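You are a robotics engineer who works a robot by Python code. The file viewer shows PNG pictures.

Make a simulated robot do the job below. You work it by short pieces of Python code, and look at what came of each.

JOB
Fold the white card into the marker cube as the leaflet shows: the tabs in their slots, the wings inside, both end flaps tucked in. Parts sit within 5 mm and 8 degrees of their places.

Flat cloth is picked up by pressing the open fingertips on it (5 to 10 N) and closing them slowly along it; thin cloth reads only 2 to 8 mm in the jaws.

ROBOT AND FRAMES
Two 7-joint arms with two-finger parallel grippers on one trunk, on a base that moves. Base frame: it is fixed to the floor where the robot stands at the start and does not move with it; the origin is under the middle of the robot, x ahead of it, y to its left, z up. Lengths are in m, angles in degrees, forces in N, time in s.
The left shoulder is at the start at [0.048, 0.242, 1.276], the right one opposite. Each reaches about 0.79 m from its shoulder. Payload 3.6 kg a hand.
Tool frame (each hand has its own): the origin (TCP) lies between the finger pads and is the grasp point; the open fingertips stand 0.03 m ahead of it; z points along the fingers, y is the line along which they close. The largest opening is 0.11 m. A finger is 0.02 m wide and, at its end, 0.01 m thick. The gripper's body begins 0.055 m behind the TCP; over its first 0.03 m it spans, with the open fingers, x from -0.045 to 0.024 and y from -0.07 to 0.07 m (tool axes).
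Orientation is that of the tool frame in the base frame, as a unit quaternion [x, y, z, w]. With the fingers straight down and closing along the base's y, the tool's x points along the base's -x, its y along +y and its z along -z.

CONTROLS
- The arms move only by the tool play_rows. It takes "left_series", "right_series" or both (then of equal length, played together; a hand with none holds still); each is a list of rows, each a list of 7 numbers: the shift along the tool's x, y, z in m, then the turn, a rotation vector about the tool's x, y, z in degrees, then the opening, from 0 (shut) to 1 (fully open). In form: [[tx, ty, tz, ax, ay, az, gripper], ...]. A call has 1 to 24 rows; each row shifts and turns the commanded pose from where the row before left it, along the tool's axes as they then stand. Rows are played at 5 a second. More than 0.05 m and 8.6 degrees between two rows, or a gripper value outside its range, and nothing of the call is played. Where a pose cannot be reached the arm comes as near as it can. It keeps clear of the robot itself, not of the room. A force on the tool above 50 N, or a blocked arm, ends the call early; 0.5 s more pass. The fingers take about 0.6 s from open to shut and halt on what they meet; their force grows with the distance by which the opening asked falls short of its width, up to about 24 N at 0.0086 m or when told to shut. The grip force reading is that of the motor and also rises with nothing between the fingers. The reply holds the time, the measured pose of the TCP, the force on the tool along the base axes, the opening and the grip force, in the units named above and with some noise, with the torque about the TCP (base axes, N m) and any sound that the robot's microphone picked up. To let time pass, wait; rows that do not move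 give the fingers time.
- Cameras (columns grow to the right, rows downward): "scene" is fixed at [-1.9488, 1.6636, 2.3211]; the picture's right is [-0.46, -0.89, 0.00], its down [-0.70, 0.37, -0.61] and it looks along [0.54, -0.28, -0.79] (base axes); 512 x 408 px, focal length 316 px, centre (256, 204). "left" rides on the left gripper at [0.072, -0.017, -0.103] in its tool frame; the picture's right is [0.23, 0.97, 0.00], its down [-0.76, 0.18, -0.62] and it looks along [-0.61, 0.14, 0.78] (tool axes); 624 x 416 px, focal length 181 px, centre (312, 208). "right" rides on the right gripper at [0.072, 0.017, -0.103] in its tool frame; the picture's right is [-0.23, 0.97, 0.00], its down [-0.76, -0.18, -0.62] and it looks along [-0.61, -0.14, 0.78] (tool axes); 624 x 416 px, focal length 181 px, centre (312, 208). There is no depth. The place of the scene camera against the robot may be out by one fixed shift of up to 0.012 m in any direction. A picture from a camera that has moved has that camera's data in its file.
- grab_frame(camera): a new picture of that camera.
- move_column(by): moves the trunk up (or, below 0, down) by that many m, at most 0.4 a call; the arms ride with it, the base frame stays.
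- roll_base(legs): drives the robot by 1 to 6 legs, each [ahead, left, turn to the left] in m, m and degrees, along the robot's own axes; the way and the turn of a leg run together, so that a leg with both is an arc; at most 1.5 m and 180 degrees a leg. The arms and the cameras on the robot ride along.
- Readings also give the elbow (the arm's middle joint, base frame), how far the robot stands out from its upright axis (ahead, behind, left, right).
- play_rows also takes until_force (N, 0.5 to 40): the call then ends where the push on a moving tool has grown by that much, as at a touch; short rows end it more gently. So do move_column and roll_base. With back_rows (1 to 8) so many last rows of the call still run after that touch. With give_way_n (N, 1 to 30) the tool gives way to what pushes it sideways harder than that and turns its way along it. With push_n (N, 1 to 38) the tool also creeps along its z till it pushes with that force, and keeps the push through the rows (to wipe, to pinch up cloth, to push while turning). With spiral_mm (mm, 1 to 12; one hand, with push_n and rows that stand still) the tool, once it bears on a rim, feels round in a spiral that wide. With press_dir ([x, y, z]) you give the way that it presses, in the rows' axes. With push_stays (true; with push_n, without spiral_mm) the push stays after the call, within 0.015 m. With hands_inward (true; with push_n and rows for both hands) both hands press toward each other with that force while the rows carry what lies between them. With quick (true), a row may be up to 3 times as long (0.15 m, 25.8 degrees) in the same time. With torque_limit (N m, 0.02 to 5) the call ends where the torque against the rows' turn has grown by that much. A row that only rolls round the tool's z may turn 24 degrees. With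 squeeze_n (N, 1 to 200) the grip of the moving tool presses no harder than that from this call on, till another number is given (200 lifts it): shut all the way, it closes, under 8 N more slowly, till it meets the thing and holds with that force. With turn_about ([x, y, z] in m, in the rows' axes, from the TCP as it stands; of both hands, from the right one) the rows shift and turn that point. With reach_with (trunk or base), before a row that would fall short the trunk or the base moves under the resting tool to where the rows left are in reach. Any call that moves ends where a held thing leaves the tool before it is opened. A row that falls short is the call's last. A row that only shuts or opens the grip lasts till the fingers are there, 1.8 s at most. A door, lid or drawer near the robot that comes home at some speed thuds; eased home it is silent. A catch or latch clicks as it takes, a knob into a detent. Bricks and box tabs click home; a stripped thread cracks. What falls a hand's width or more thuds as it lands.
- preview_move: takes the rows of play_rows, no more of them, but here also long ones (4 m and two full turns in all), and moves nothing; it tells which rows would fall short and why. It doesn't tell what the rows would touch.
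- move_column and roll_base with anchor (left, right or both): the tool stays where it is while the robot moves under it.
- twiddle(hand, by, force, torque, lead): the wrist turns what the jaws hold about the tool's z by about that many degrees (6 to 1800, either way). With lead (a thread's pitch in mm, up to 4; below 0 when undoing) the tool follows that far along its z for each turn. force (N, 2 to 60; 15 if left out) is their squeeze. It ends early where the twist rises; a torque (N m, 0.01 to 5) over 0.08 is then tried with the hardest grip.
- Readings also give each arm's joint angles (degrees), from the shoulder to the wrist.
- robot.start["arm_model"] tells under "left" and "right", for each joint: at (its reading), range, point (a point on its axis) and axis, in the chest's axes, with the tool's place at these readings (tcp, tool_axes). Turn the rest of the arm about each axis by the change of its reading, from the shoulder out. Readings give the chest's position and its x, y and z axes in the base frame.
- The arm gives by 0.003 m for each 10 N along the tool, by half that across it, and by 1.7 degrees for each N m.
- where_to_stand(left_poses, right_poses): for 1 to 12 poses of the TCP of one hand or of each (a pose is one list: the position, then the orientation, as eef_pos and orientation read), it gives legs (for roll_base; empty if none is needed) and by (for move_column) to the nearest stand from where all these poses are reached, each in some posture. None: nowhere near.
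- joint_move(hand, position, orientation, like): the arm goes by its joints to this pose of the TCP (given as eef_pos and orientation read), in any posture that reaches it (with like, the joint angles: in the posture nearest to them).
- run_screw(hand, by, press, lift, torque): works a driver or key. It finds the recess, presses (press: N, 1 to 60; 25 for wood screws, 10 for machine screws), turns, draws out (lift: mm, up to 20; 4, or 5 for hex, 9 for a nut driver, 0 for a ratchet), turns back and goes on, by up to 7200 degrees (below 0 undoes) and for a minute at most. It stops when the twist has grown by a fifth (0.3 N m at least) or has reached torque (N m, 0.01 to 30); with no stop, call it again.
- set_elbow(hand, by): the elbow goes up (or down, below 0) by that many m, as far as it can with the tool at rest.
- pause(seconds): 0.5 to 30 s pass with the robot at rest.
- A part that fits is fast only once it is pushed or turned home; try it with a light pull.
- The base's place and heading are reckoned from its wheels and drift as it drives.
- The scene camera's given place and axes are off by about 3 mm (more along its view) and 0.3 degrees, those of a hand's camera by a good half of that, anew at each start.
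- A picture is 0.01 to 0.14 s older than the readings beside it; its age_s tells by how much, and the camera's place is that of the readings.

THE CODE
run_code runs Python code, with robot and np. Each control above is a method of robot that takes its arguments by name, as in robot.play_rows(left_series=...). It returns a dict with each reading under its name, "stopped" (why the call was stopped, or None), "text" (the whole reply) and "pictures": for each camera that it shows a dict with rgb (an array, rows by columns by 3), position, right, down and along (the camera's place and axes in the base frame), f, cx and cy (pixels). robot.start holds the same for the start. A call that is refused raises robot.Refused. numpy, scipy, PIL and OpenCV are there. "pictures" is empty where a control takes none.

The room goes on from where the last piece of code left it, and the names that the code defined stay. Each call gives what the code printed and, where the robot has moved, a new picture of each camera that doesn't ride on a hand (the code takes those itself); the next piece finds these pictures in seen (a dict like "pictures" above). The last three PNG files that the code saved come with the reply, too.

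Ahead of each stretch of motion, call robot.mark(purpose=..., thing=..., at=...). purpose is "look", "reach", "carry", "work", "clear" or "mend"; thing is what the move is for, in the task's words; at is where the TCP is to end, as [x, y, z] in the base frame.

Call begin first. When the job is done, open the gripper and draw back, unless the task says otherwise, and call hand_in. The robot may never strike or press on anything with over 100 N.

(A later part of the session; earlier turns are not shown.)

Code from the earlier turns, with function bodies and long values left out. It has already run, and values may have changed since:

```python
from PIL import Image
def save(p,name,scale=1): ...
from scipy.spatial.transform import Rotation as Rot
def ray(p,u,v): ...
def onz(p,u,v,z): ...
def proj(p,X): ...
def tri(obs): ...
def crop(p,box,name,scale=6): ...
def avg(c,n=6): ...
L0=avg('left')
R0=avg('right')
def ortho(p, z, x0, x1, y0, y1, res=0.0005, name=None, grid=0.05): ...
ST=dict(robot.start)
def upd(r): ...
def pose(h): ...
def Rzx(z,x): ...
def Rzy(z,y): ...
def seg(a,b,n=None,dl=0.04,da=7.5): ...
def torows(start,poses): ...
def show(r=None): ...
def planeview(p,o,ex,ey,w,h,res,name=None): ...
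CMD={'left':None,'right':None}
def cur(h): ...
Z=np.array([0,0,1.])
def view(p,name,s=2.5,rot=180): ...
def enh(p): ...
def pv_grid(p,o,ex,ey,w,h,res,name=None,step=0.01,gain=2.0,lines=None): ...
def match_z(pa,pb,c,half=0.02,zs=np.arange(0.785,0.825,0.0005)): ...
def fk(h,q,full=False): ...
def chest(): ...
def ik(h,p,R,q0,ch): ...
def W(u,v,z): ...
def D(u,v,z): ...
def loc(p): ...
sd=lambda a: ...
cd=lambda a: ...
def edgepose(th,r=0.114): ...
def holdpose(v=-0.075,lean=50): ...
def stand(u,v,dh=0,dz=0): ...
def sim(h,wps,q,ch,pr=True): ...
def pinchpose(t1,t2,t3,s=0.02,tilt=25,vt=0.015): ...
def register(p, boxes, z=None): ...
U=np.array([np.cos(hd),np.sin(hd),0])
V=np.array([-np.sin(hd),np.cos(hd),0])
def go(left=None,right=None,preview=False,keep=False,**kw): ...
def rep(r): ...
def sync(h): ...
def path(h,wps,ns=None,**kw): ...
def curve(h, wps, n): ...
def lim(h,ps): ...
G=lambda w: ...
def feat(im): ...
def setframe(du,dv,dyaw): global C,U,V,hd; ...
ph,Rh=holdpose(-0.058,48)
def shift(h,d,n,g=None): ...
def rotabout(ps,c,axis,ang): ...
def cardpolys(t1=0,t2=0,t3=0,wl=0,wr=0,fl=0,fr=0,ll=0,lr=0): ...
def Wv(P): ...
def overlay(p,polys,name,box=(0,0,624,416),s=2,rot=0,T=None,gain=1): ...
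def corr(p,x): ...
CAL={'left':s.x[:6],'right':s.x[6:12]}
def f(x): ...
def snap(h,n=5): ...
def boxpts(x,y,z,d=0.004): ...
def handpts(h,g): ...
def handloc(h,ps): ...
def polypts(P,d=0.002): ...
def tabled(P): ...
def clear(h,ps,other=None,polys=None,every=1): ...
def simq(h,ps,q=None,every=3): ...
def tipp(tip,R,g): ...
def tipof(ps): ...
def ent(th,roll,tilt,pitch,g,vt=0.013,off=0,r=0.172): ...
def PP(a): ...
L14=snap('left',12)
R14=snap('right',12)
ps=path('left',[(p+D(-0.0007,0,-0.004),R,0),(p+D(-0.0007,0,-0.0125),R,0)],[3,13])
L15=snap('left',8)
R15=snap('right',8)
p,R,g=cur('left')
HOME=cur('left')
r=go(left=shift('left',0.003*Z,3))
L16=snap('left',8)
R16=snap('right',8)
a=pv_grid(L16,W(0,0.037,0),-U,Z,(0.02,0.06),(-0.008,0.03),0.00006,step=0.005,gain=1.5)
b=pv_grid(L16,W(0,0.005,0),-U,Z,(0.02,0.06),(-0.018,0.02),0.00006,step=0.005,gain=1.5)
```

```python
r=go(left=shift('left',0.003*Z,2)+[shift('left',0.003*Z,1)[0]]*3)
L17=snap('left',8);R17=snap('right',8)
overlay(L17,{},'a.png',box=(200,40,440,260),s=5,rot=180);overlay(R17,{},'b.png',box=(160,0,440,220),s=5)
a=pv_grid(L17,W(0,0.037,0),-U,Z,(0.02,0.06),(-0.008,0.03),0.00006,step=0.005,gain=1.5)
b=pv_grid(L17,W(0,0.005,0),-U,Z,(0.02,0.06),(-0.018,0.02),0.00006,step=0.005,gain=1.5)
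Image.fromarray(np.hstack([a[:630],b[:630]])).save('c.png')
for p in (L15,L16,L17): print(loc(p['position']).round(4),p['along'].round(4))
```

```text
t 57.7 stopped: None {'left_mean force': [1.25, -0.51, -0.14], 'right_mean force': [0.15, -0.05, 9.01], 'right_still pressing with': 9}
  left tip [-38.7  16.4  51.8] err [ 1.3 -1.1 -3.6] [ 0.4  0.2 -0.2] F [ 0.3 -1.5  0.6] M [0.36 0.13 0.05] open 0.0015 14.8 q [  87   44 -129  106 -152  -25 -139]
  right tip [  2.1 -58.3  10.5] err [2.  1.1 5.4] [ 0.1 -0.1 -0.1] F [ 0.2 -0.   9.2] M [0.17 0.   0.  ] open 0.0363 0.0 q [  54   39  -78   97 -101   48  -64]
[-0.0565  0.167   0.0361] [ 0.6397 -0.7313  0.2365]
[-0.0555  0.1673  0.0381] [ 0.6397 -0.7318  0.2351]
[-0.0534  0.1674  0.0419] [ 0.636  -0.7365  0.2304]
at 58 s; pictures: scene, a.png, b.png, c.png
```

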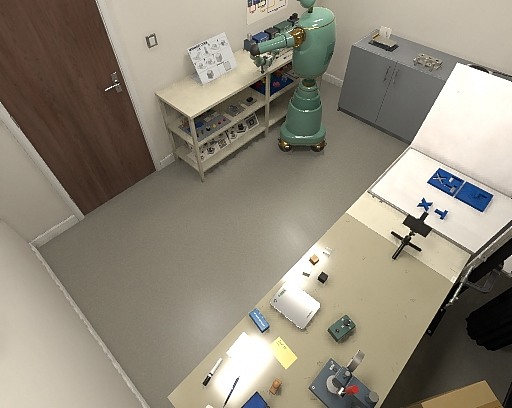

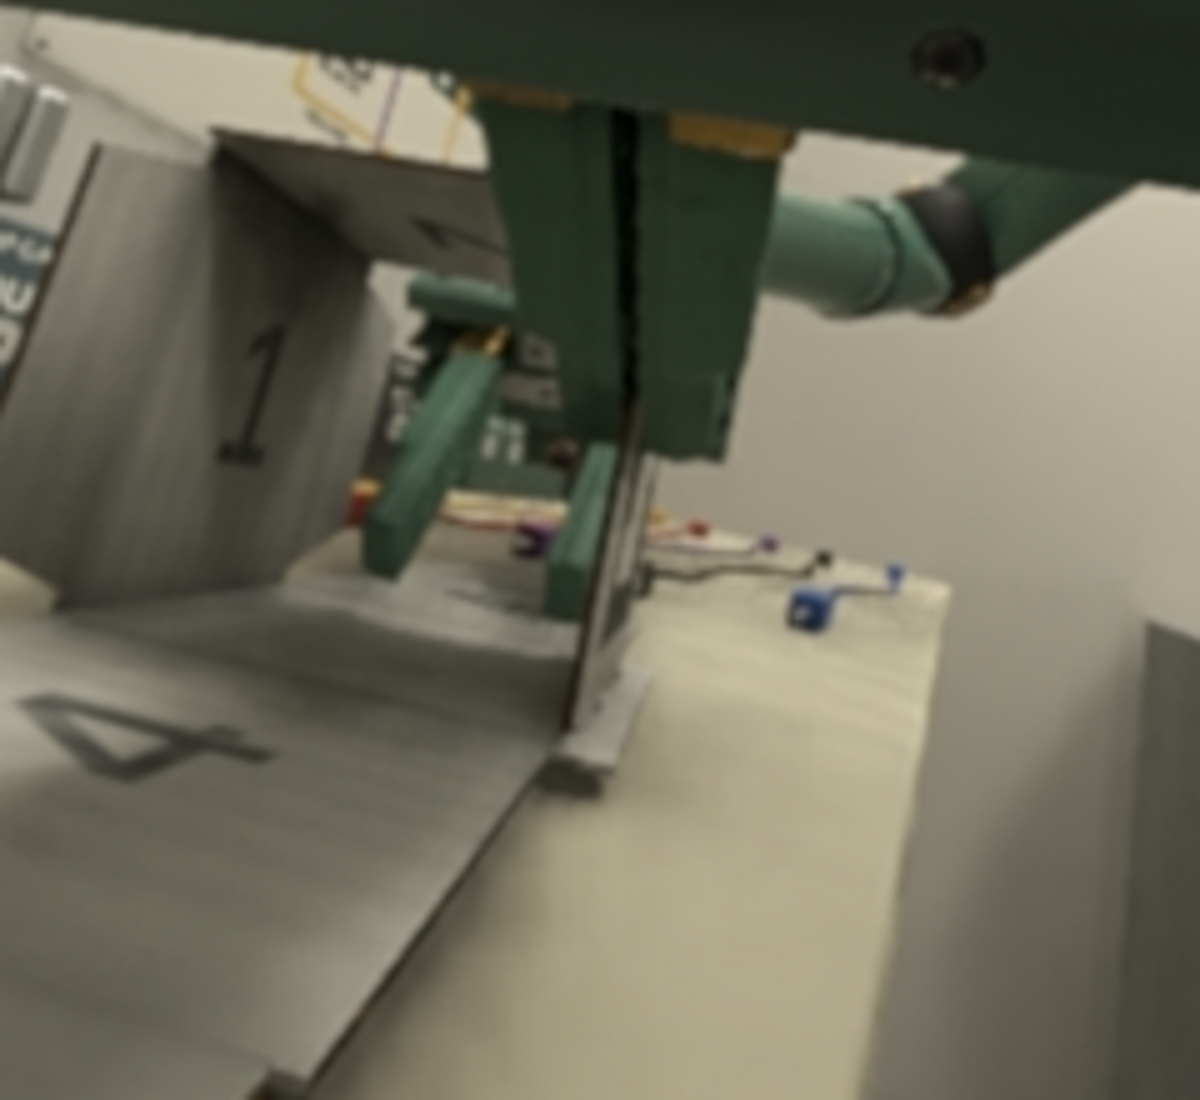

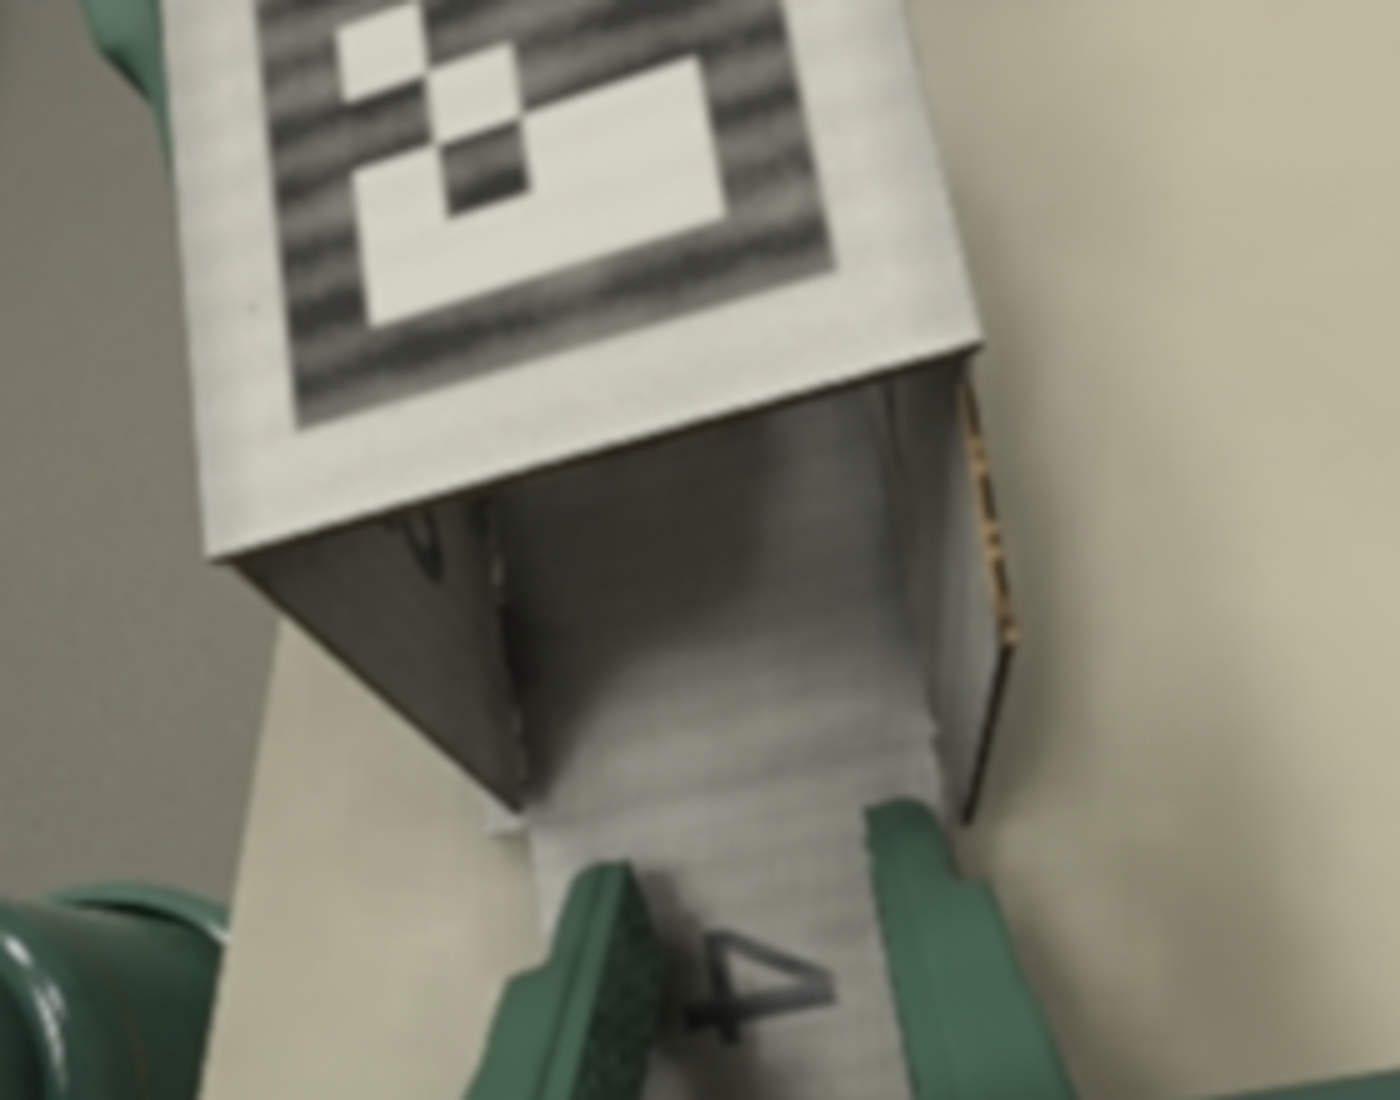

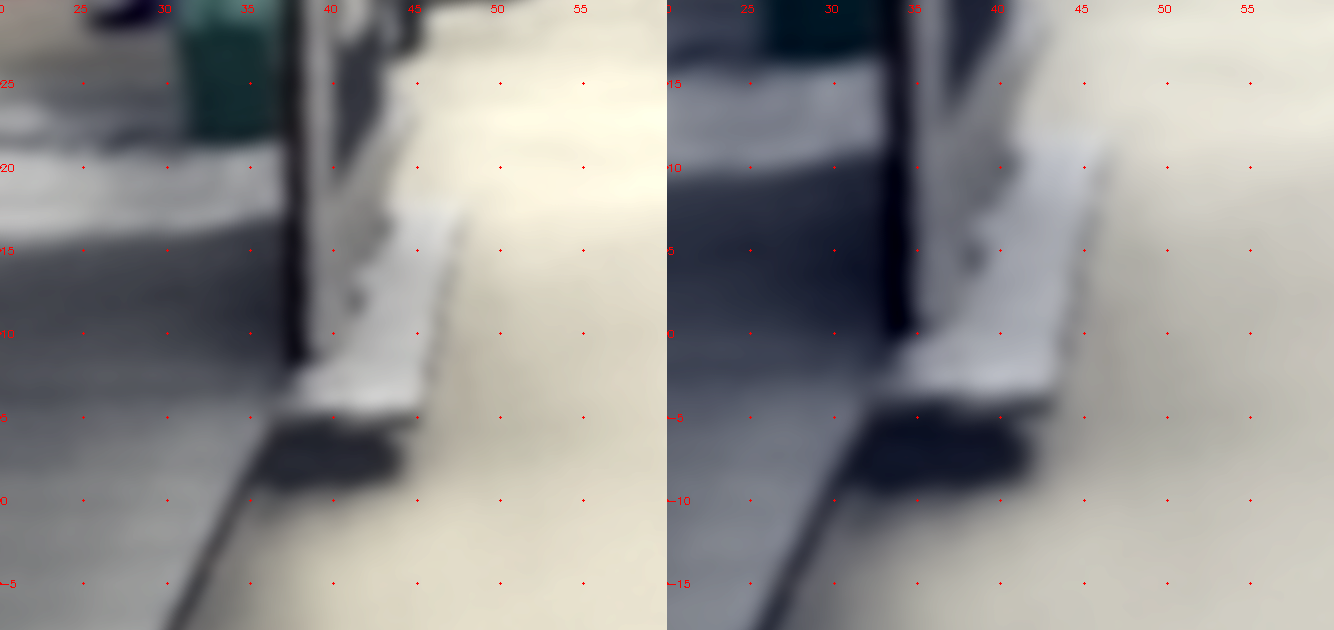

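```python
MOUNT={}
for h,p in (('left',L0),('right',R0)):
    Q=Rot.from_quat(robot.start[h+'_orientation']);MOUNT[h]=(np.array([0.072,-0.017 if h=='left' else 0.017,-0.103]),Q.inv().apply([p['right'],p['down'],p['along']]))
def snap(h,n=5):
    p=avg(h,n);t,Q=pose(h);p['pos0']=p['position'];p['position']=t+Q.apply(MOUNT[h][0]);p['right'],p['down'],p['along']=Q.apply(MOUNT[h][1]);p['tcp']=(t,Q)
    return corr(p,CAL[h])
robot.mark(purpose='work',thing='white card (hold the tube down)',at=HOME[0].tolist())
go(left=path('left',[(HOME[0]+0.0005*Z,HOME[1],0)],[3]),squeeze_n=20)
sync('right')
def wingtip(s,phi,r,corner,g,z=0.036,lean=48):
    # s=-1 right wing; corner: u offset of pushing corner from the tool centre
    u=0.038-r*sd(phi)+0.0008*cd(phi)-corner; v=s*(0.0355+r*cd(phi)+0.0008*sd(phi)+0.0085*cd(lean))
    return W(u,v,z)
g=0.014
w0=tipp(wingtip(-1,0,0.018,g/2,g)+0.006*U,Rh,G(g))
pr=curve('right',[tipp(W(0.002,-0.062,0.035),Rh,G(0.03)),tipp(W(0.02,-0.098,0.036),Rh,G(g)),tipp(W(0.043,-0.088,0.036),Rh,G(g)),w0],10)
lim('right',pr);clear('right',pr,polys=cardpolys(90,90,90))
robot.mark(purpose='reach',thing='right wing',at=w0[0].tolist())
go(right=pr)
L18=snap('left');R18=snap('right')
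overlay(L18,cardpolys(90,90,90),'a.png',box=(200,40,480,260),s=4,rot=180);overlay(R18,cardpolys(90,90,90),'b.png',box=(160,20,440,240),s=5)
print(loc(R18['pos0'])-loc(R18['position']))
```

```text
t 58.6 stopped: None {'right_still pressing with': 9}
  left tip [-39.6  17.7  49.5] err [ 0.5  0.4 -0.9] [-0.6 -0.1 -0.3] F [-2.1  2.5  5.6] M [-0.3   0.09  0.04] open 0.0014 24.0 q [  85   44 -128  104 -152  -26 -140]
  right tip [  1.1 -58.3   9.3] err [1.1 1.1 4.2] [ 0.2 -0.1  0.1] F [ 0.4 -0.   8.8] M [0.16 0.01 0.  ] open 0.0363 0.1 q [  54   39  -78   97 -101   48  -65]
right 10 max step 0.01 0.1
 0 table [8, 38, 128] other 76 leaf 289 {'wr': 9, 'fr': 8}
 1 table [15, 45, 134] other 78 leaf 292 {'wr': 8, 'fr': 14}
 2 table [20, 51, 140] other 82 leaf 295 {'wr': 7}
 3 table [24, 55, 144] other 89 leaf 298 {'wr': 10}
 4 table [27, 57, 146] other 95 leaf 298 {'wr': 15}
 5 table [28, 58, 147] other 99 leaf 296 {'wr': 16}
 6 table [28, 59, 148] other 100 leaf 291 {'wr': 14}
 7 table [28, 59, 148] other 96 leaf 285 {'wr': 10}
 8 table [28, 59, 148] other 91 leaf 279 {'wr': 6}
 9 table [28, 59, 148] other 84 leaf 272 {'p1': 18, 'wr': 6}
t 61.0 stopped: None {}
  left tip [-38.6  15.6  49.6] err [ 1.6 -1.6 -1. ] [-0.9 -0.  -0.5] F [-1.2  1.7  4.6] M [-0.28  0.07 -0.07] open 0.0014 24.0 q [  85   44 -128  104 -152  -27 -140]
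  right tip [ 38.2 -59.9  31. ] err [ 0.5 -0.6 -4.9] [-0.4  0.2 -0.1] F [0.  0.4 0.8] M [ 0.01 -0.01 -0.01] open 0.0155 0.1 q [ 59  36 -77  92 -98  53 -68]
[-0.00171769  0.00062969  0.00191501]
at 61 s; pictures: scene, a.png, b.png
```

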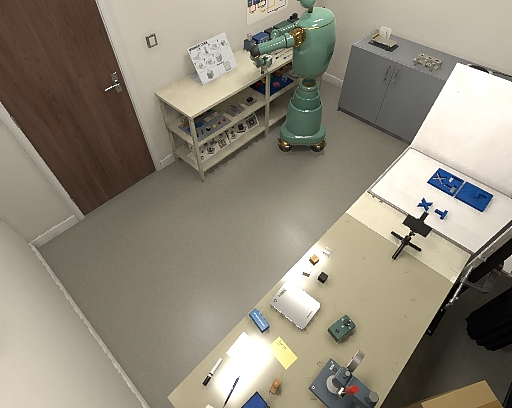

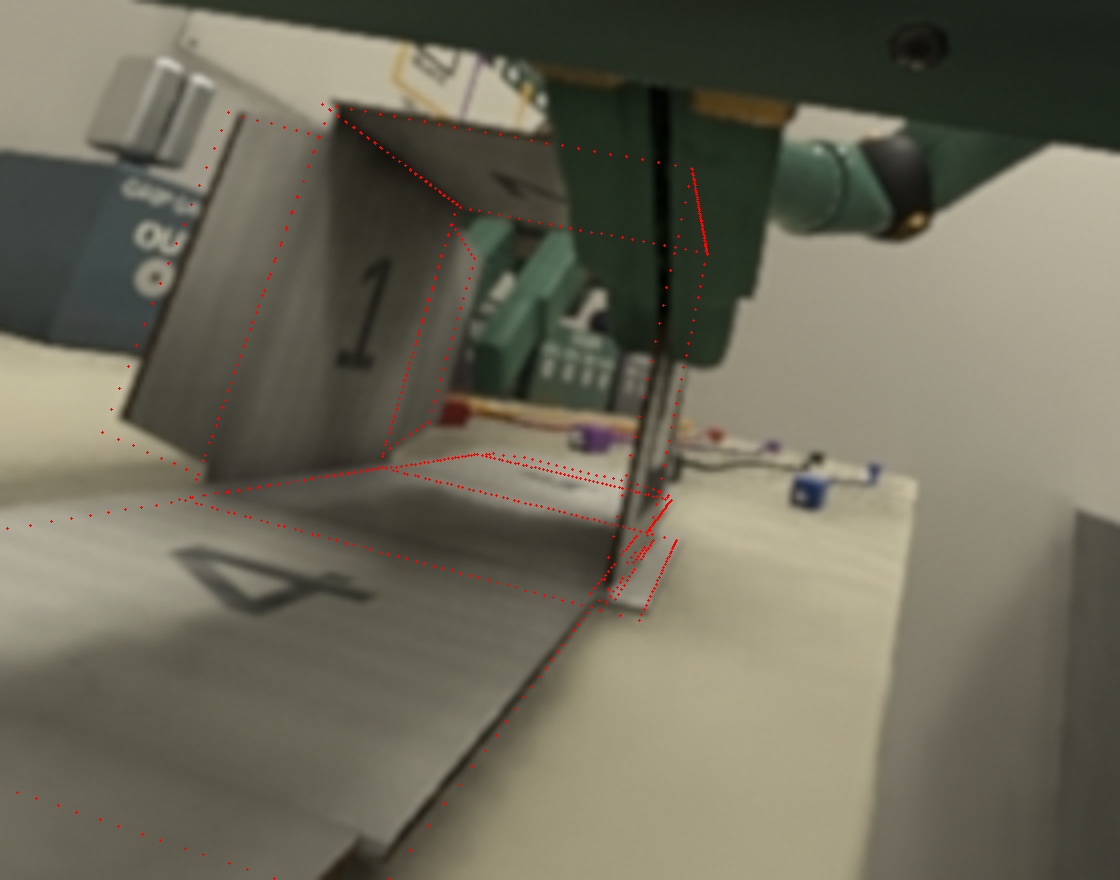

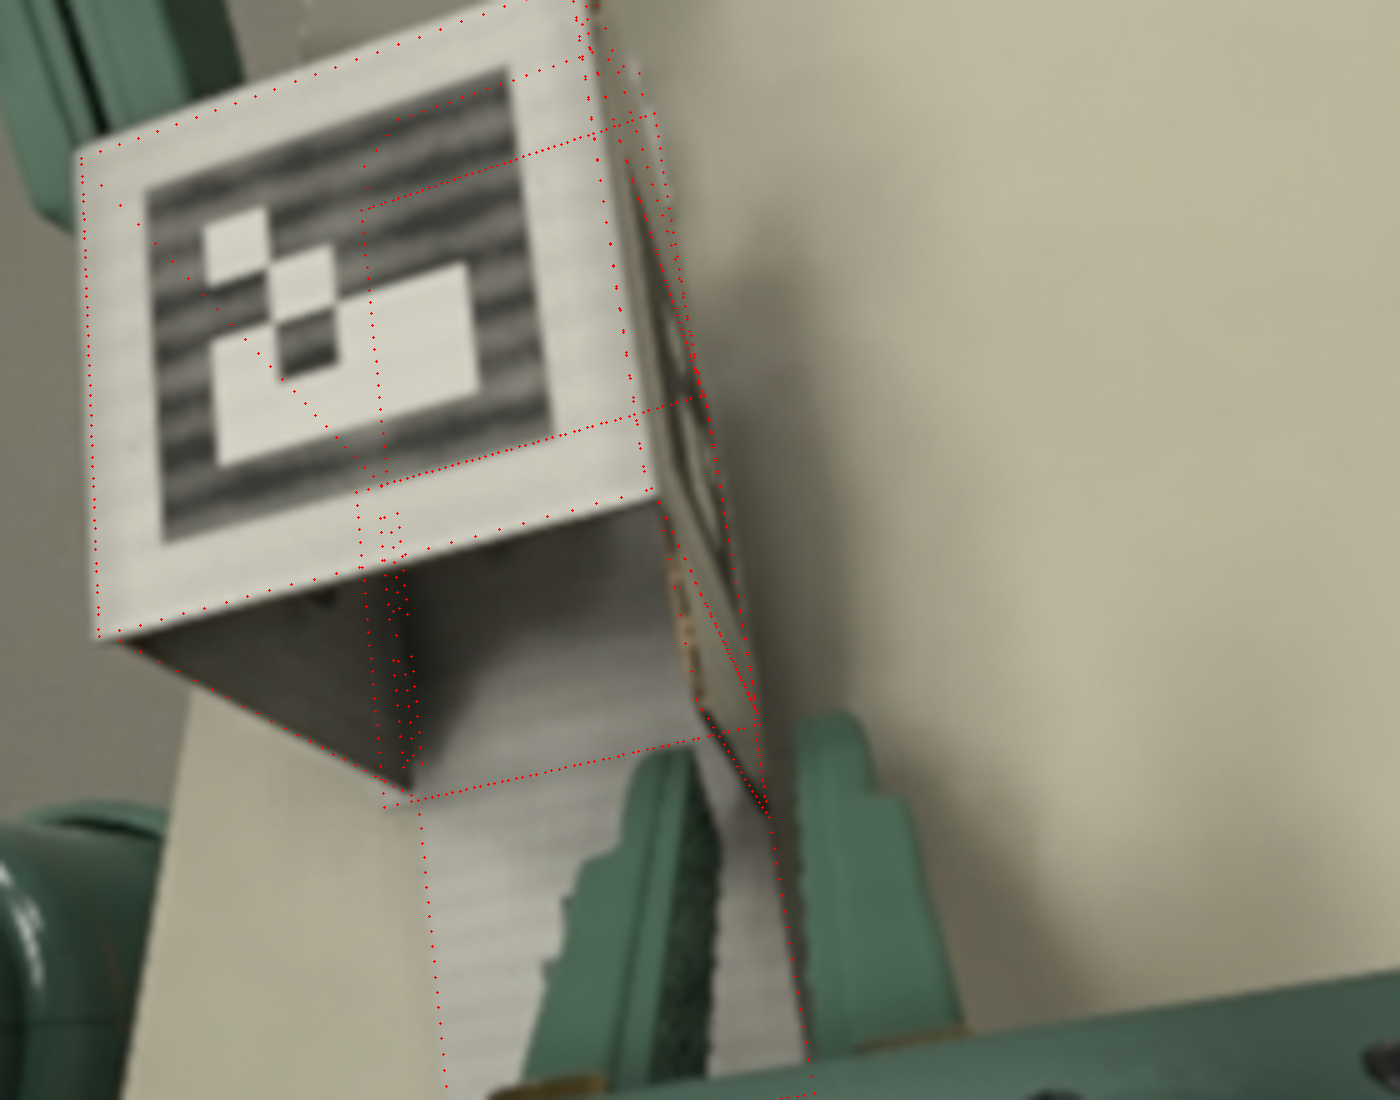

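```python
CMD['right']=(CMD['right'][0]-0.0045*Z,)+CMD['right'][1:]
g=0.014;cA=0.0077;cB=0.0077+0.0085
def wp(phi,r,c,s=-1,R=None): return tipp(wingtip(s,phi,r,c,g,z=0.032),R or Rh,G(g))
ps=[wp(0,0.015,cA)]+[wp(a,0.016,cA) for a in (20,40,60,80)]+[wp(90,0.0125,cB)]+[wp(a,0.016,cB) for a in (100,115,128,135,135,135)]
clear('right',ps[-4:-1],polys=cardpolys(90,90,90,wr=135))
robot.mark(purpose='work',thing='right wing (fold in)',at=ps[-1][0].tolist())
go(right=ps)
R19=snap('right');L19=snap('left')
go(right=[wp(a,0.016,cB) for a in (115,95)]+[tipp(wingtip(-1,90,0.016,cB,g,z=0.032)-0.018*V,Rh,G(g))]*2)
R20=snap('right');L20=snap('left')
overlay(R19,cardpolys(90,90,90,wr=135),'a.png',box=(200,80,400,220),s=6);overlay(R20,cardpolys(90,90,90,wr=70),'b.png',box=(200,60,400,200),s=6)
overlay(L19,cardpolys(90,90,90,wr=135),'c.png',box=(260,80,440,240),s=6,rot=180,gain=1.4)
```

```text
0 table [24, 55, 144] other 46 leaf 271 {'p1': 11, 'p2': 17, 'wr': 1}
 1 table [24, 55, 144] other 45 leaf 269 {'p1': 9, 'p2': 16, 'wr': 0}
 2 table [24, 55, 144] other 45 leaf 269 {'p1': 9, 'p2': 16, 'wr': 0}
t 63.5 stopped: None {'left_mean force': [-1.57, 0.63, 4.35], 'right_mean force': [0.82, -1.68, 0.02]}
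  left tip [-38.7  15.8  49.4] err [ 1.3 -1.4 -1.2] [-0.9  0.  -0.2] F [-1.1  1.8  4.7] M [-0.33  0.1   0.04] open 0.0014 23.8 q [  85   44 -128  104 -152  -27 -140]
  right tip [ 12.  -30.5  31.6] err [ 2.   0.1 -0.3] [-0.4  0.1 -0.2] F [ 0.1 -1.5  0.3] M [-0.01 -0.    0.  ] open 0.0148 0.1 q [  58   35  -79   98 -105   50  -58]
t 64.5 stopped: None {}
  left tip [-38.6  15.5  49.4] err [ 1.6 -1.7 -1.1] [-0.8 -0.  -0.6] F [-0.3  0.1  3. ] M [-0.36  0.05 -0.05] open 0.0014 24.2 q [  85   44 -128  104 -152  -27 -140]
  right tip [  6.8 -59.2  30.7] err [ 0.9  0.9 -1.2] [-0.3 -0.1 -0.3] F [ 0.1 -0.6  0.4] M [-0.03  0.01  0.03] open 0.0152 0.1 q [  57   40  -78  100 -102   50  -61]
at 65 s; pictures: scene, a.png, b.png, c.png
```

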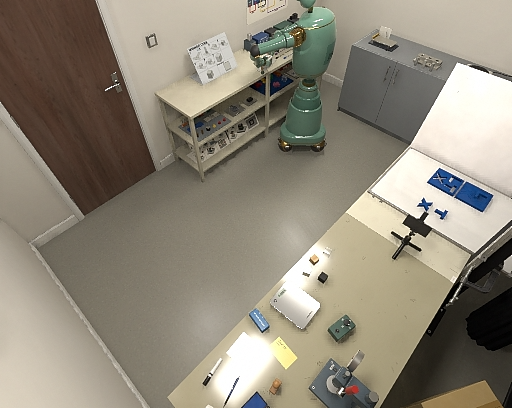

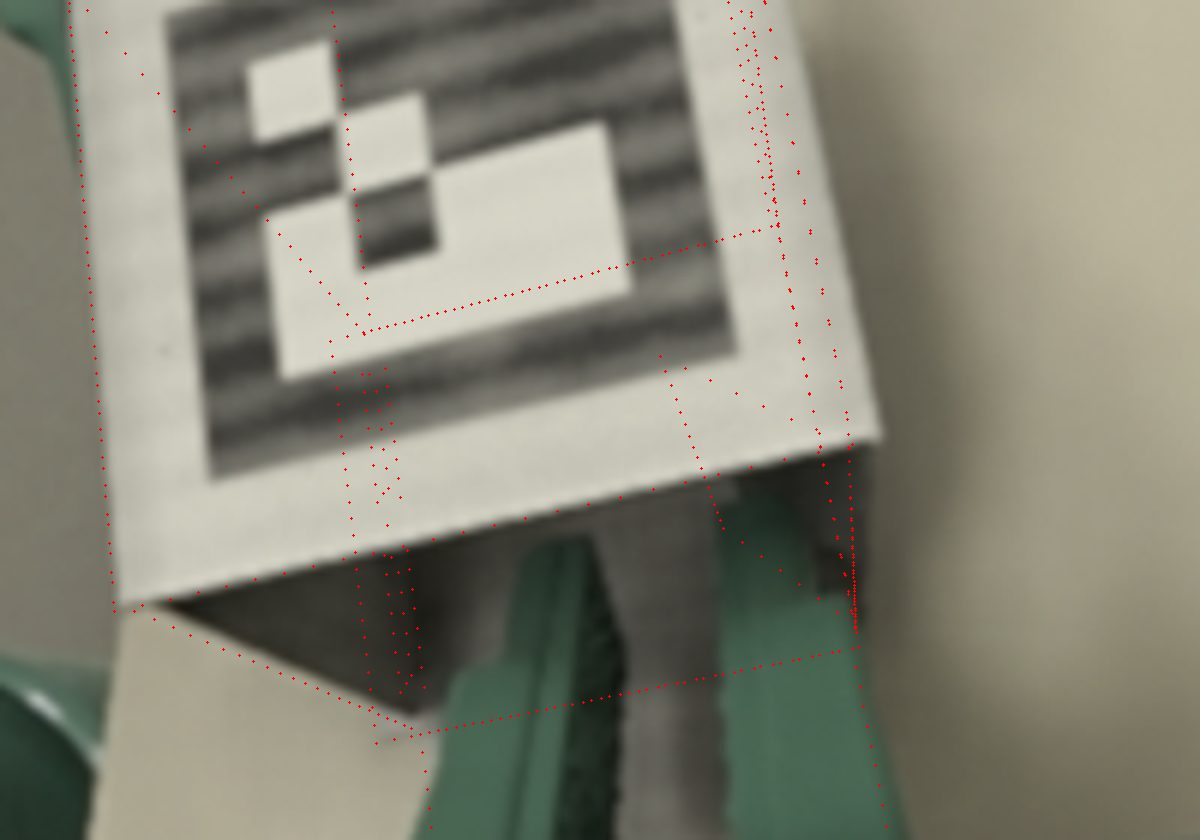

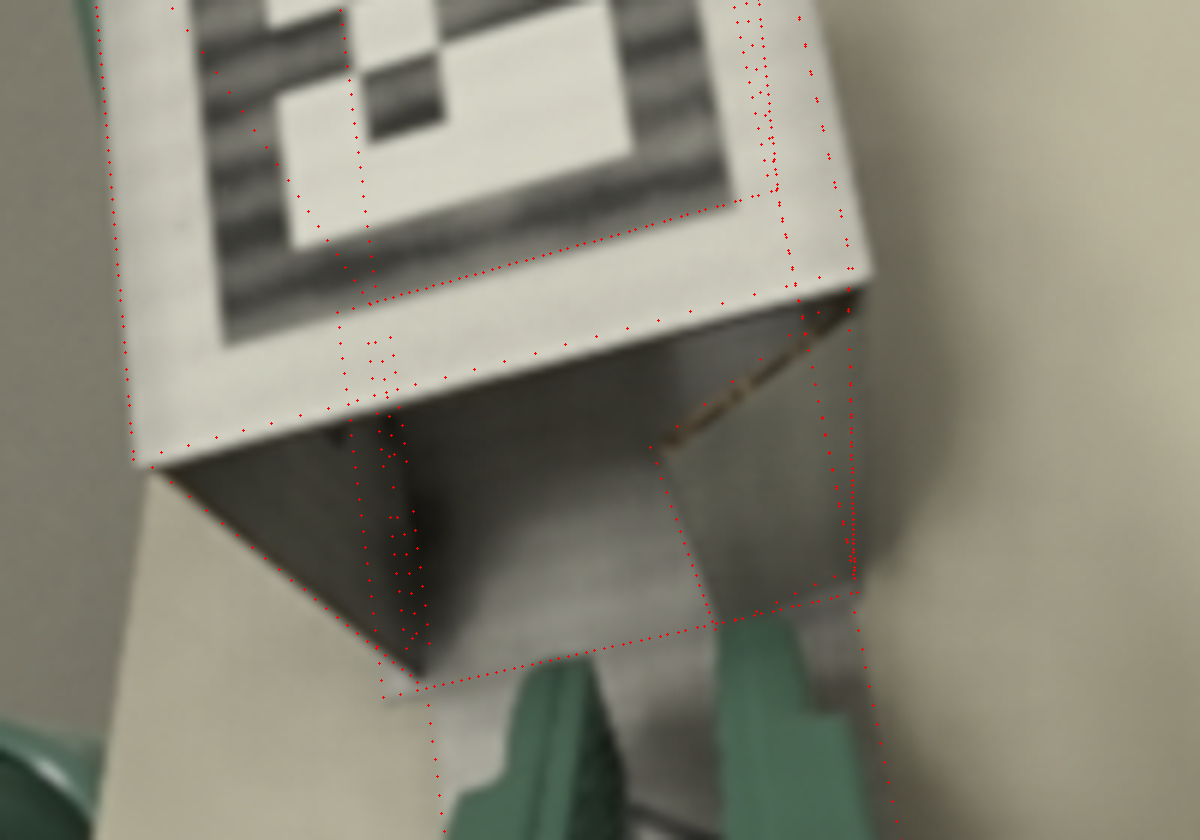

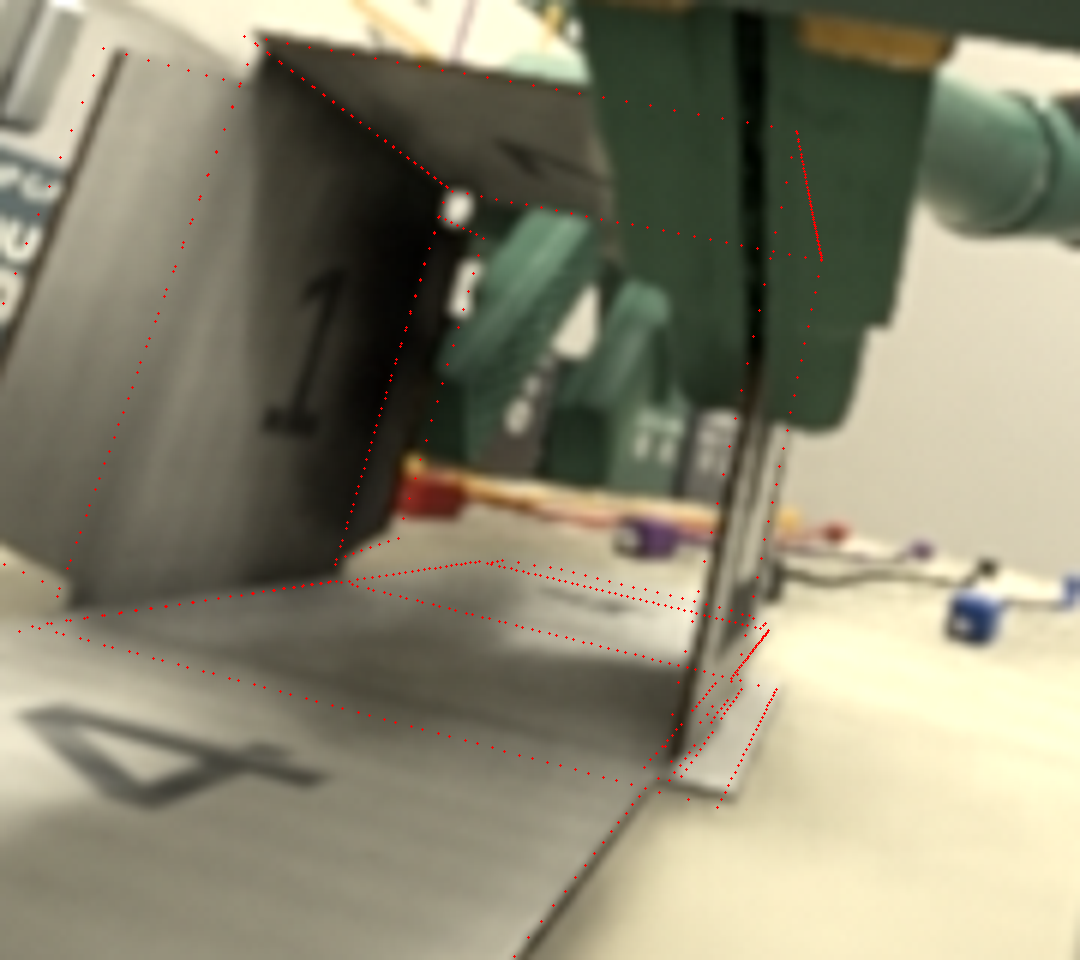

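```python
Rv=Rzx(-Z,V)
c0=cur('right')
def slerp(a,b,t): return a*Rot.from_rotvec((a.inv()*b).as_rotvec()*t)
gr=tipp(W(-0.0005,-0.004,0.037),Rv,G(0.096))
pr=curve('right',[tipp(W(-0.002,-0.064,0.036),slerp(Rh,Rv,.35),G(.1)),tipp(W(-0.0005,-0.05,0.037),slerp(Rh,Rv,.9),G(.096)),gr],11)
pr=[(p,R,min(G(0.096),G(0.014+0.03*(i+1)))) for i,(p,R,g_) in enumerate(pr)]
lim('right',pr);clear('right',pr,polys=cardpolys(90,90,90,wr=69));q=simq('right',pr)
go(right=pr,preview=True)
# later poses
def cubeframe(yaw,o): 
    Q=Rot.from_rotvec(Z*np.radians(yaw));return W(*o),Q.apply(U),Q.apply(V),Q
for yaw,o in [(-55,(0.01,-0.02,0.115)),(-75,(0.0,-0.02,0.115))]:
    O,cu,cv,Q=cubeframe(yaw,o);print(yaw)
    simq('right',seg(gr,tipp(O-0.004*cv+0.037*Z,Q*Rv,0.7)),q,20)
    def LP(v,z,al,u=-0.008,g=0): return tipp(O+u*cu+v*cv+z*Z,Rzx(cu,cv*cd(al)+Z*sd(al)),G(g))
    ql=np.array(ST['left_joint angles'],float);a=cur('left')
    for b in [LP(-.126,0,180),LP(-.107,.014,70),LP(.126,0,0),LP(.107,.014,110),LP(.11,-.01,116),LP(.06,.065,200),LP(-.11,-.01,244),LP(-.06,.065,160)]:
        for c in seg(a,b,dl=0.06,da=15): ql,e=ik('left',c[0],c[1],ql,chest())
        a=b;print(ql.round(0),round(e,1),'wrist',loc(b[0]-b[1].apply([0,0,.19])).round(2))
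```

```text
right 11 max step 0.011 6.3
 0 table [25, 61, 149] other 68 leaf 284 {'p1': 18, 'p3': 19, 'wr': 12}
 1 table [26, 68, 155] other 67 leaf 275 {'p1': 17, 'p3': 15, 'wr': 17}
 2 table [28, 77, 161] other 66 leaf 268 {'p1': 19, 'p3': 16, 'wr': 19}
 3 table [29, 86, 166] other 63 leaf 266 {'p1': 16, 'p3': 14, 'wr': 16}
 4 table [30, 95, 170] other 59 leaf 263 {'p1': 13, 'p3': 12, 'wr': 13}
 5 table [32, 103, 170] other 53 leaf 258 {'p1': 9, 'p2': 12, 'p3': 10, 'wr': 9}
 6 table [33, 110, 168] other 45 leaf 253 {'p1': 9, 'p2': 9, 'p3': 10, 'wr': 9}
 7 table [35, 115, 165] other 34 leaf 246 {'p1': 9, 'p2': 9, 'p3': 10, 'wr': 9}
 8 table [36, 118, 163] other 24 leaf 239 {'p1': 9, 'p2': 9, 'p3': 10, 'wr': 9}
 9 table [36, 120, 161] other 14 leaf 232 {'p1': 9, 'p2': 9, 'p3': 10, 'wr': 14}
10 table [37, 122, 160] other 6 leaf 226 {'p1': 9, 'p2': 9, 'p3': 10}
   0 [  59.   39.  -80.  101. -107.   52.  -56.] 0.0
   3 [  69.   33.  -88.  104. -123.   65.  -40.] 0.0
   6 [  80.   20.  -98.   99. -130.   81.  -32.] 0.0
   9 [  85.    8. -103.   90. -128.   89.  -31.] 0.0
   10 [  86.    5. -104.   88. -128.   89.  -31.] 0.0
preview 11 every row is in reach
-55
   0 [  87.    6. -103.   90. -127.   91.  -25.] 0.0
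   7 [  96.   10.  -94.   96. -124.  103.   18.] 0.0
[  32.   38.  -90.  123.  -62.  -39. -161.] 0.0 wrist [-0.22  0.09  0.12]
[ 11.  36. -63. 125. -52. -16. -81.] 0.0 wrist [-0.21  0.11  0.13]
[ 29.  43. -50.  96. -18.  20. -39.] 0.0 wrist [-0.02  0.24  0.12]
[  19.   36.  -34.  102.  -60.   23. -116.] 0.0 wrist [-0.03  0.23  0.13]
[  16.   32.  -31.   97.  -61.   28. -128.] 0.0 wrist [-0.03  0.23  0.1 ]
[  17.   40.  -37.  118.  -97.   14. -162.] 0.0 wrist [-0.07  0.2   0.18]
[  -2.   28.  -48.  120. -157.    3. -169.] 0.0 wrist [-0.21  0.1   0.1 ]
[  -7.   16.  -27.  131. -134.   34. -122.] 0.0 wrist [-0.17  0.13  0.18]
-75
   0 [  87.    6. -103.   89. -128.   91.  -25.] 0.0
   10 [  95.   11.  -93.   98. -126.  105.   39.] 0.0
[  54.   49. -108.  122. -101.  -30. -116.] 0.0 wrist [-0.18  0.17  0.12]
[  61.   50. -112.  123.  -98.  -32.   -3.] 0.0 wrist [-0.16  0.17  0.13]
[  82.   35. -123.   76. -116.  -59.  131.] 0.0 wrist [0.06 0.23 0.12]
[  73.   41. -107.   84. -134.  -47.   24.] 0.0 wrist [0.04 0.23 0.13]
[  71.   39. -106.   78. -134.  -50.   19.] 0.0 wrist [0.05 0.23 0.1 ]
[  70.   50.  -97.  103. -143.  -31.  -69.] 0.0 wrist [-0.    0.22  0.18]
[  32.   50.  -81.  119. -147.  -17. -146.] 0.0 wrist [-0.17  0.17  0.1 ]
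[  59.   55.  -96.  125. -114.  -19.  -77.] 0.0 wrist [-0.12  0.18  0.18]
at 65 s; pictures: scene
```

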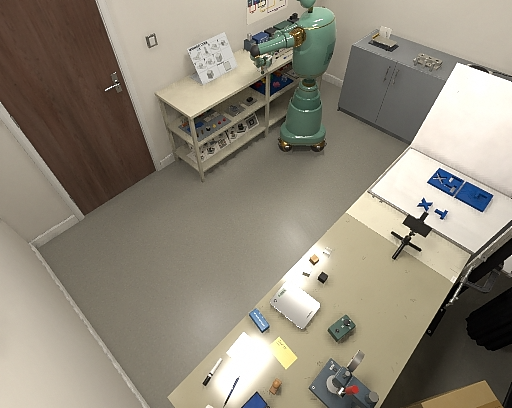

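```python
robot.mark(purpose='reach',thing='the folded tube (to hold it)',at=gr[0].tolist())
r=go(right=pr+[gr]+[(*gr[:2],0)]*2,squeeze_n=10)
R21=snap('right');L21=snap('left')
overlay(R21,cardpolys(90,90,90,wr=69),'a.png',box=(150,0,490,260),s=4,rot=180)
overlay(L21,cardpolys(90,90,90,wr=69),'b.png',box=(200,40,480,260),s=4,rot=180,gain=1.3)
```

```text
t 68.6 stopped: None {'left_mean force': [0.24, 0.18, 3.88], 'right_mean force': [-0.39, -0.44, 0.63]}
  left tip [-38.9  15.7  50. ] err [ 1.3 -1.5 -0.6] [-0.9 -0.  -0.4] F [1.1 0.8 2.9] M [-0.34  0.08  0.02] open 0.0014 24.4 q [  85   44 -128  104 -152  -27 -140]
  right tip [-0.5 -4.1 36.3] err [ 0.   0.1 -0.7] [-0.3  0.1 -0.2] F [-0.8 -0.5  1.1] M [-0.01 -0.    0.03] open 0.0777 9.1 q [  84    6 -101   88 -131   93  -33]
at 69 s; pictures: scene, a.png, b.png
```

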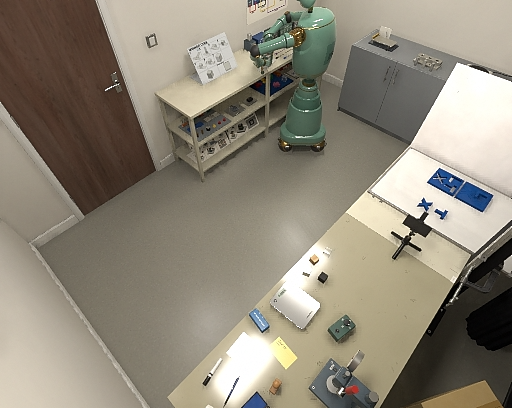

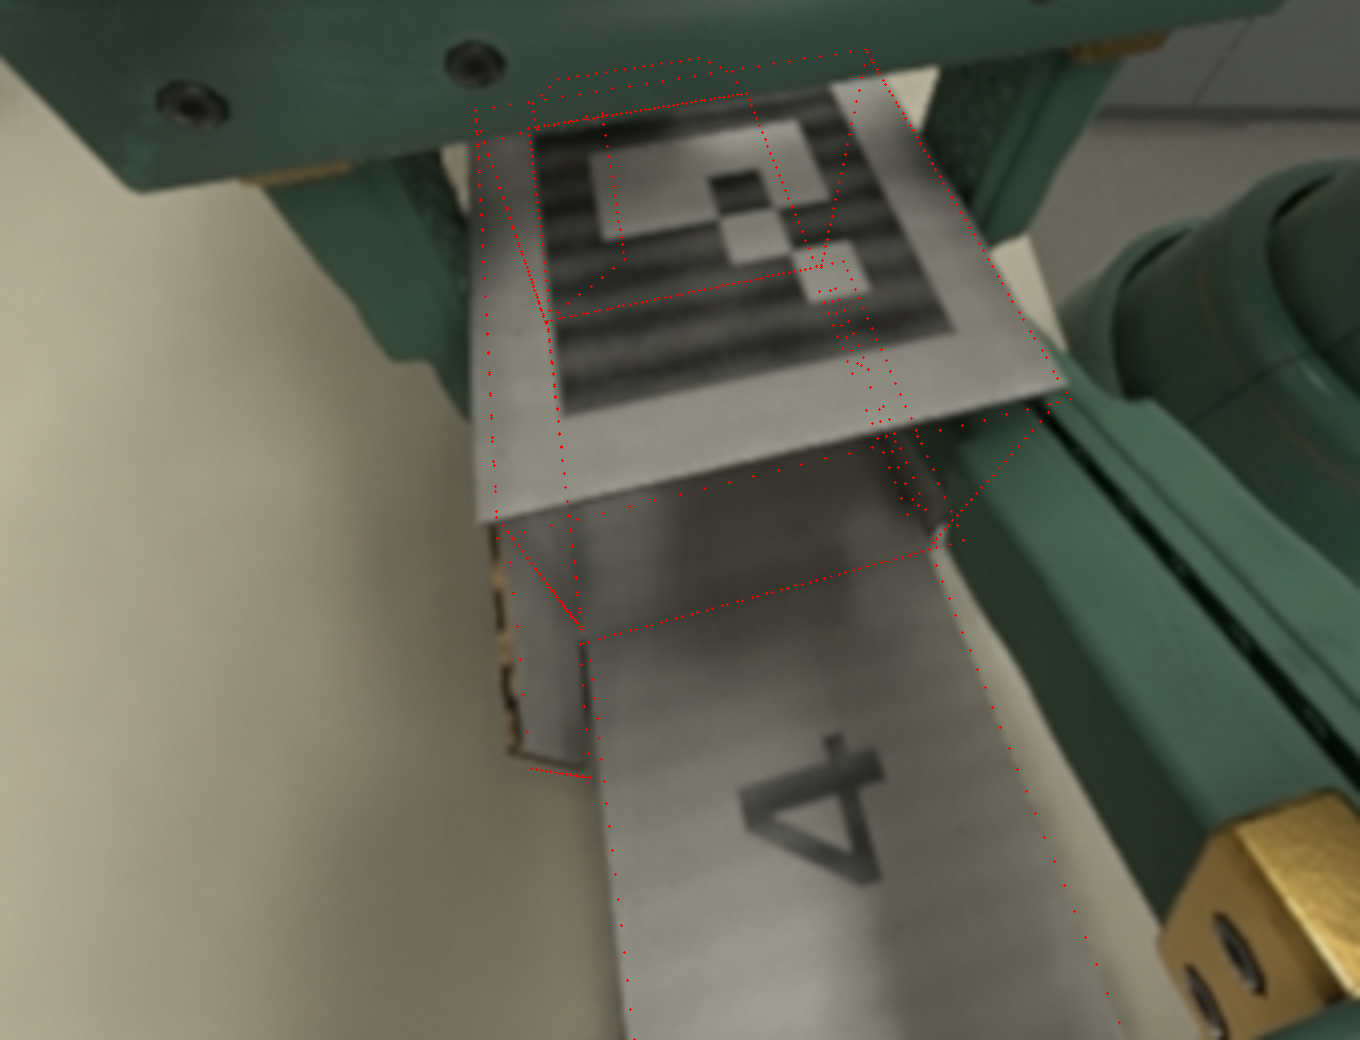

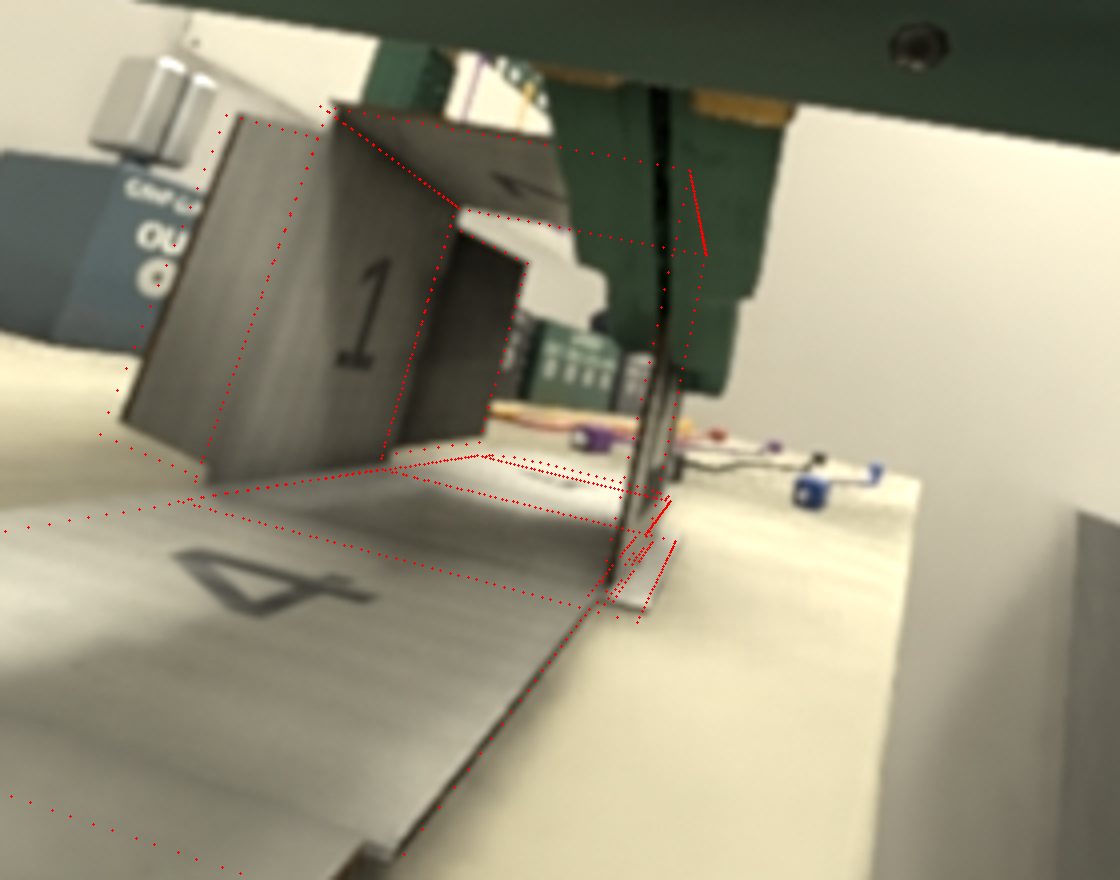

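```python
CMD['left']=(CMD['left'][0]-0.003*Z,)+CMD['left'][1:]
RL=pinchpose(90,90,90,tilt=26)[1]
g=0.014
def wpl(phi,r,c): return tipp(wingtip(1,phi,r,c,g,z=0.048,lean=64)-0.0008*U,RL,G(g))
w0=wpl(0,0.018,cA);w0=(w0[0]+0.0065*U,)+w0[1:]
c0=cur('left')
pl=[(c0[0]+0.001*Z,c0[1],G(g))]*2+curve('left',[tipp(W(-0.042,0.07,0.05),RL,G(g)),tipp(W(0.0,0.085,0.05),RL,G(g)),tipp(W(0.043,0.09,0.048),RL,G(g)),w0],12)
pl=[(p,R,G(g)) for p,R,_ in pl]
sw=[wpl(0,0.015,cA)]+[wpl(a,0.016,cA) for a in (20,40,60,80)]+[wpl(90,0.0125,cB)]+[wpl(a,0.016,cB) for a in (100,115,130,142,148,148)]
lim('left',pl);clear('left',pl,polys=cardpolys(90,90,90,wr=69));clear('left',sw[-3:],polys=cardpolys(90,90,90,wl=148))
go(left=pl[2:]+sw,preview=True)
robot.mark(purpose='reach',thing='left wing',at=w0[0].tolist())
go(left=pl)
R22=snap('right');L22=snap('left')
overlay(R22,cardpolys(90,90,90,wr=69),'a.png',box=(150,0,490,260),s=4,rot=180)
overlay(L22,cardpolys(90,90,90,wr=69),'b.png',box=(140,40,420,260),s=4,rot=180,gain=1.3)
```

```text
left 14 max step 0.013 0.5
 0 table [39, 60, 13] other 7 leaf 216 {'p2': 5, 'p3': 4}
 1 table [39, 60, 13] other 7 leaf 216 {'p2': 5, 'p3': 4}
 2 table [39, 60, 14] other 18 leaf 214 {'p2': 12, 'p3': 5}
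 3 table [39, 62, 16] other 29 leaf 211 {'p2': 17, 'p3': 5}
 4 table [40, 63, 17] other 39 leaf 205 {'p3': 11}
 5 table [40, 64, 19] other 45 leaf 197 {}
 6 table [40, 64, 19] other 51 leaf 188 {}
 7 table [40, 64, 20] other 55 leaf 177 {}
 8 table [40, 64, 20] other 57 leaf 166 {'wl': 17}
 9 table [40, 64, 19] other 57 leaf 157 {'wl': 14}
10 table [39, 64, 19] other 54 leaf 149 {'wl': 11}
11 table [39, 63, 19] other 50 leaf 145 {'wl': 7}
12 table [39, 63, 19] other 46 leaf 143 {'wl': 6}
13 table [39, 63, 19] other 41 leaf 143 {'p1': 18, 'wl': 5}
 0 table [39, 63, 19] other 19 leaf 169 {'p1': 10, 'p2': 10, 'wl': 2}
 1 table [39, 63, 19] other 18 leaf 168 {'p1': 9, 'p2': 9, 'wl': 0}
 2 table [39, 63, 19] other 18 leaf 168 {'p1': 9, 'p2': 9, 'wl': 0}
preview 24 every row is in reach
t 72.1 stopped: None {}
  left tip [36.8 57.1 48. ] err [ 0.  -0.1 -0.1] [-0.1 -0.2 -0.2] F [ 0.3 -0.2  0.2] M [ 0.02 -0.01  0.03] open 0.0141 0.1 q [  91   40 -133   88 -151  -42 -125]
  right tip [-0.2 -4.  36.2] err [ 0.4  0.2 -0.8] [-0.3  0.1 -0.2] F [-0.1 -0.   0.6] M [-0.04  0.01  0.  ] open 0.0777 9.6 q [  84    6 -101   88 -131   93  -33]
at 72 s; pictures: scene, a.png, b.png
```

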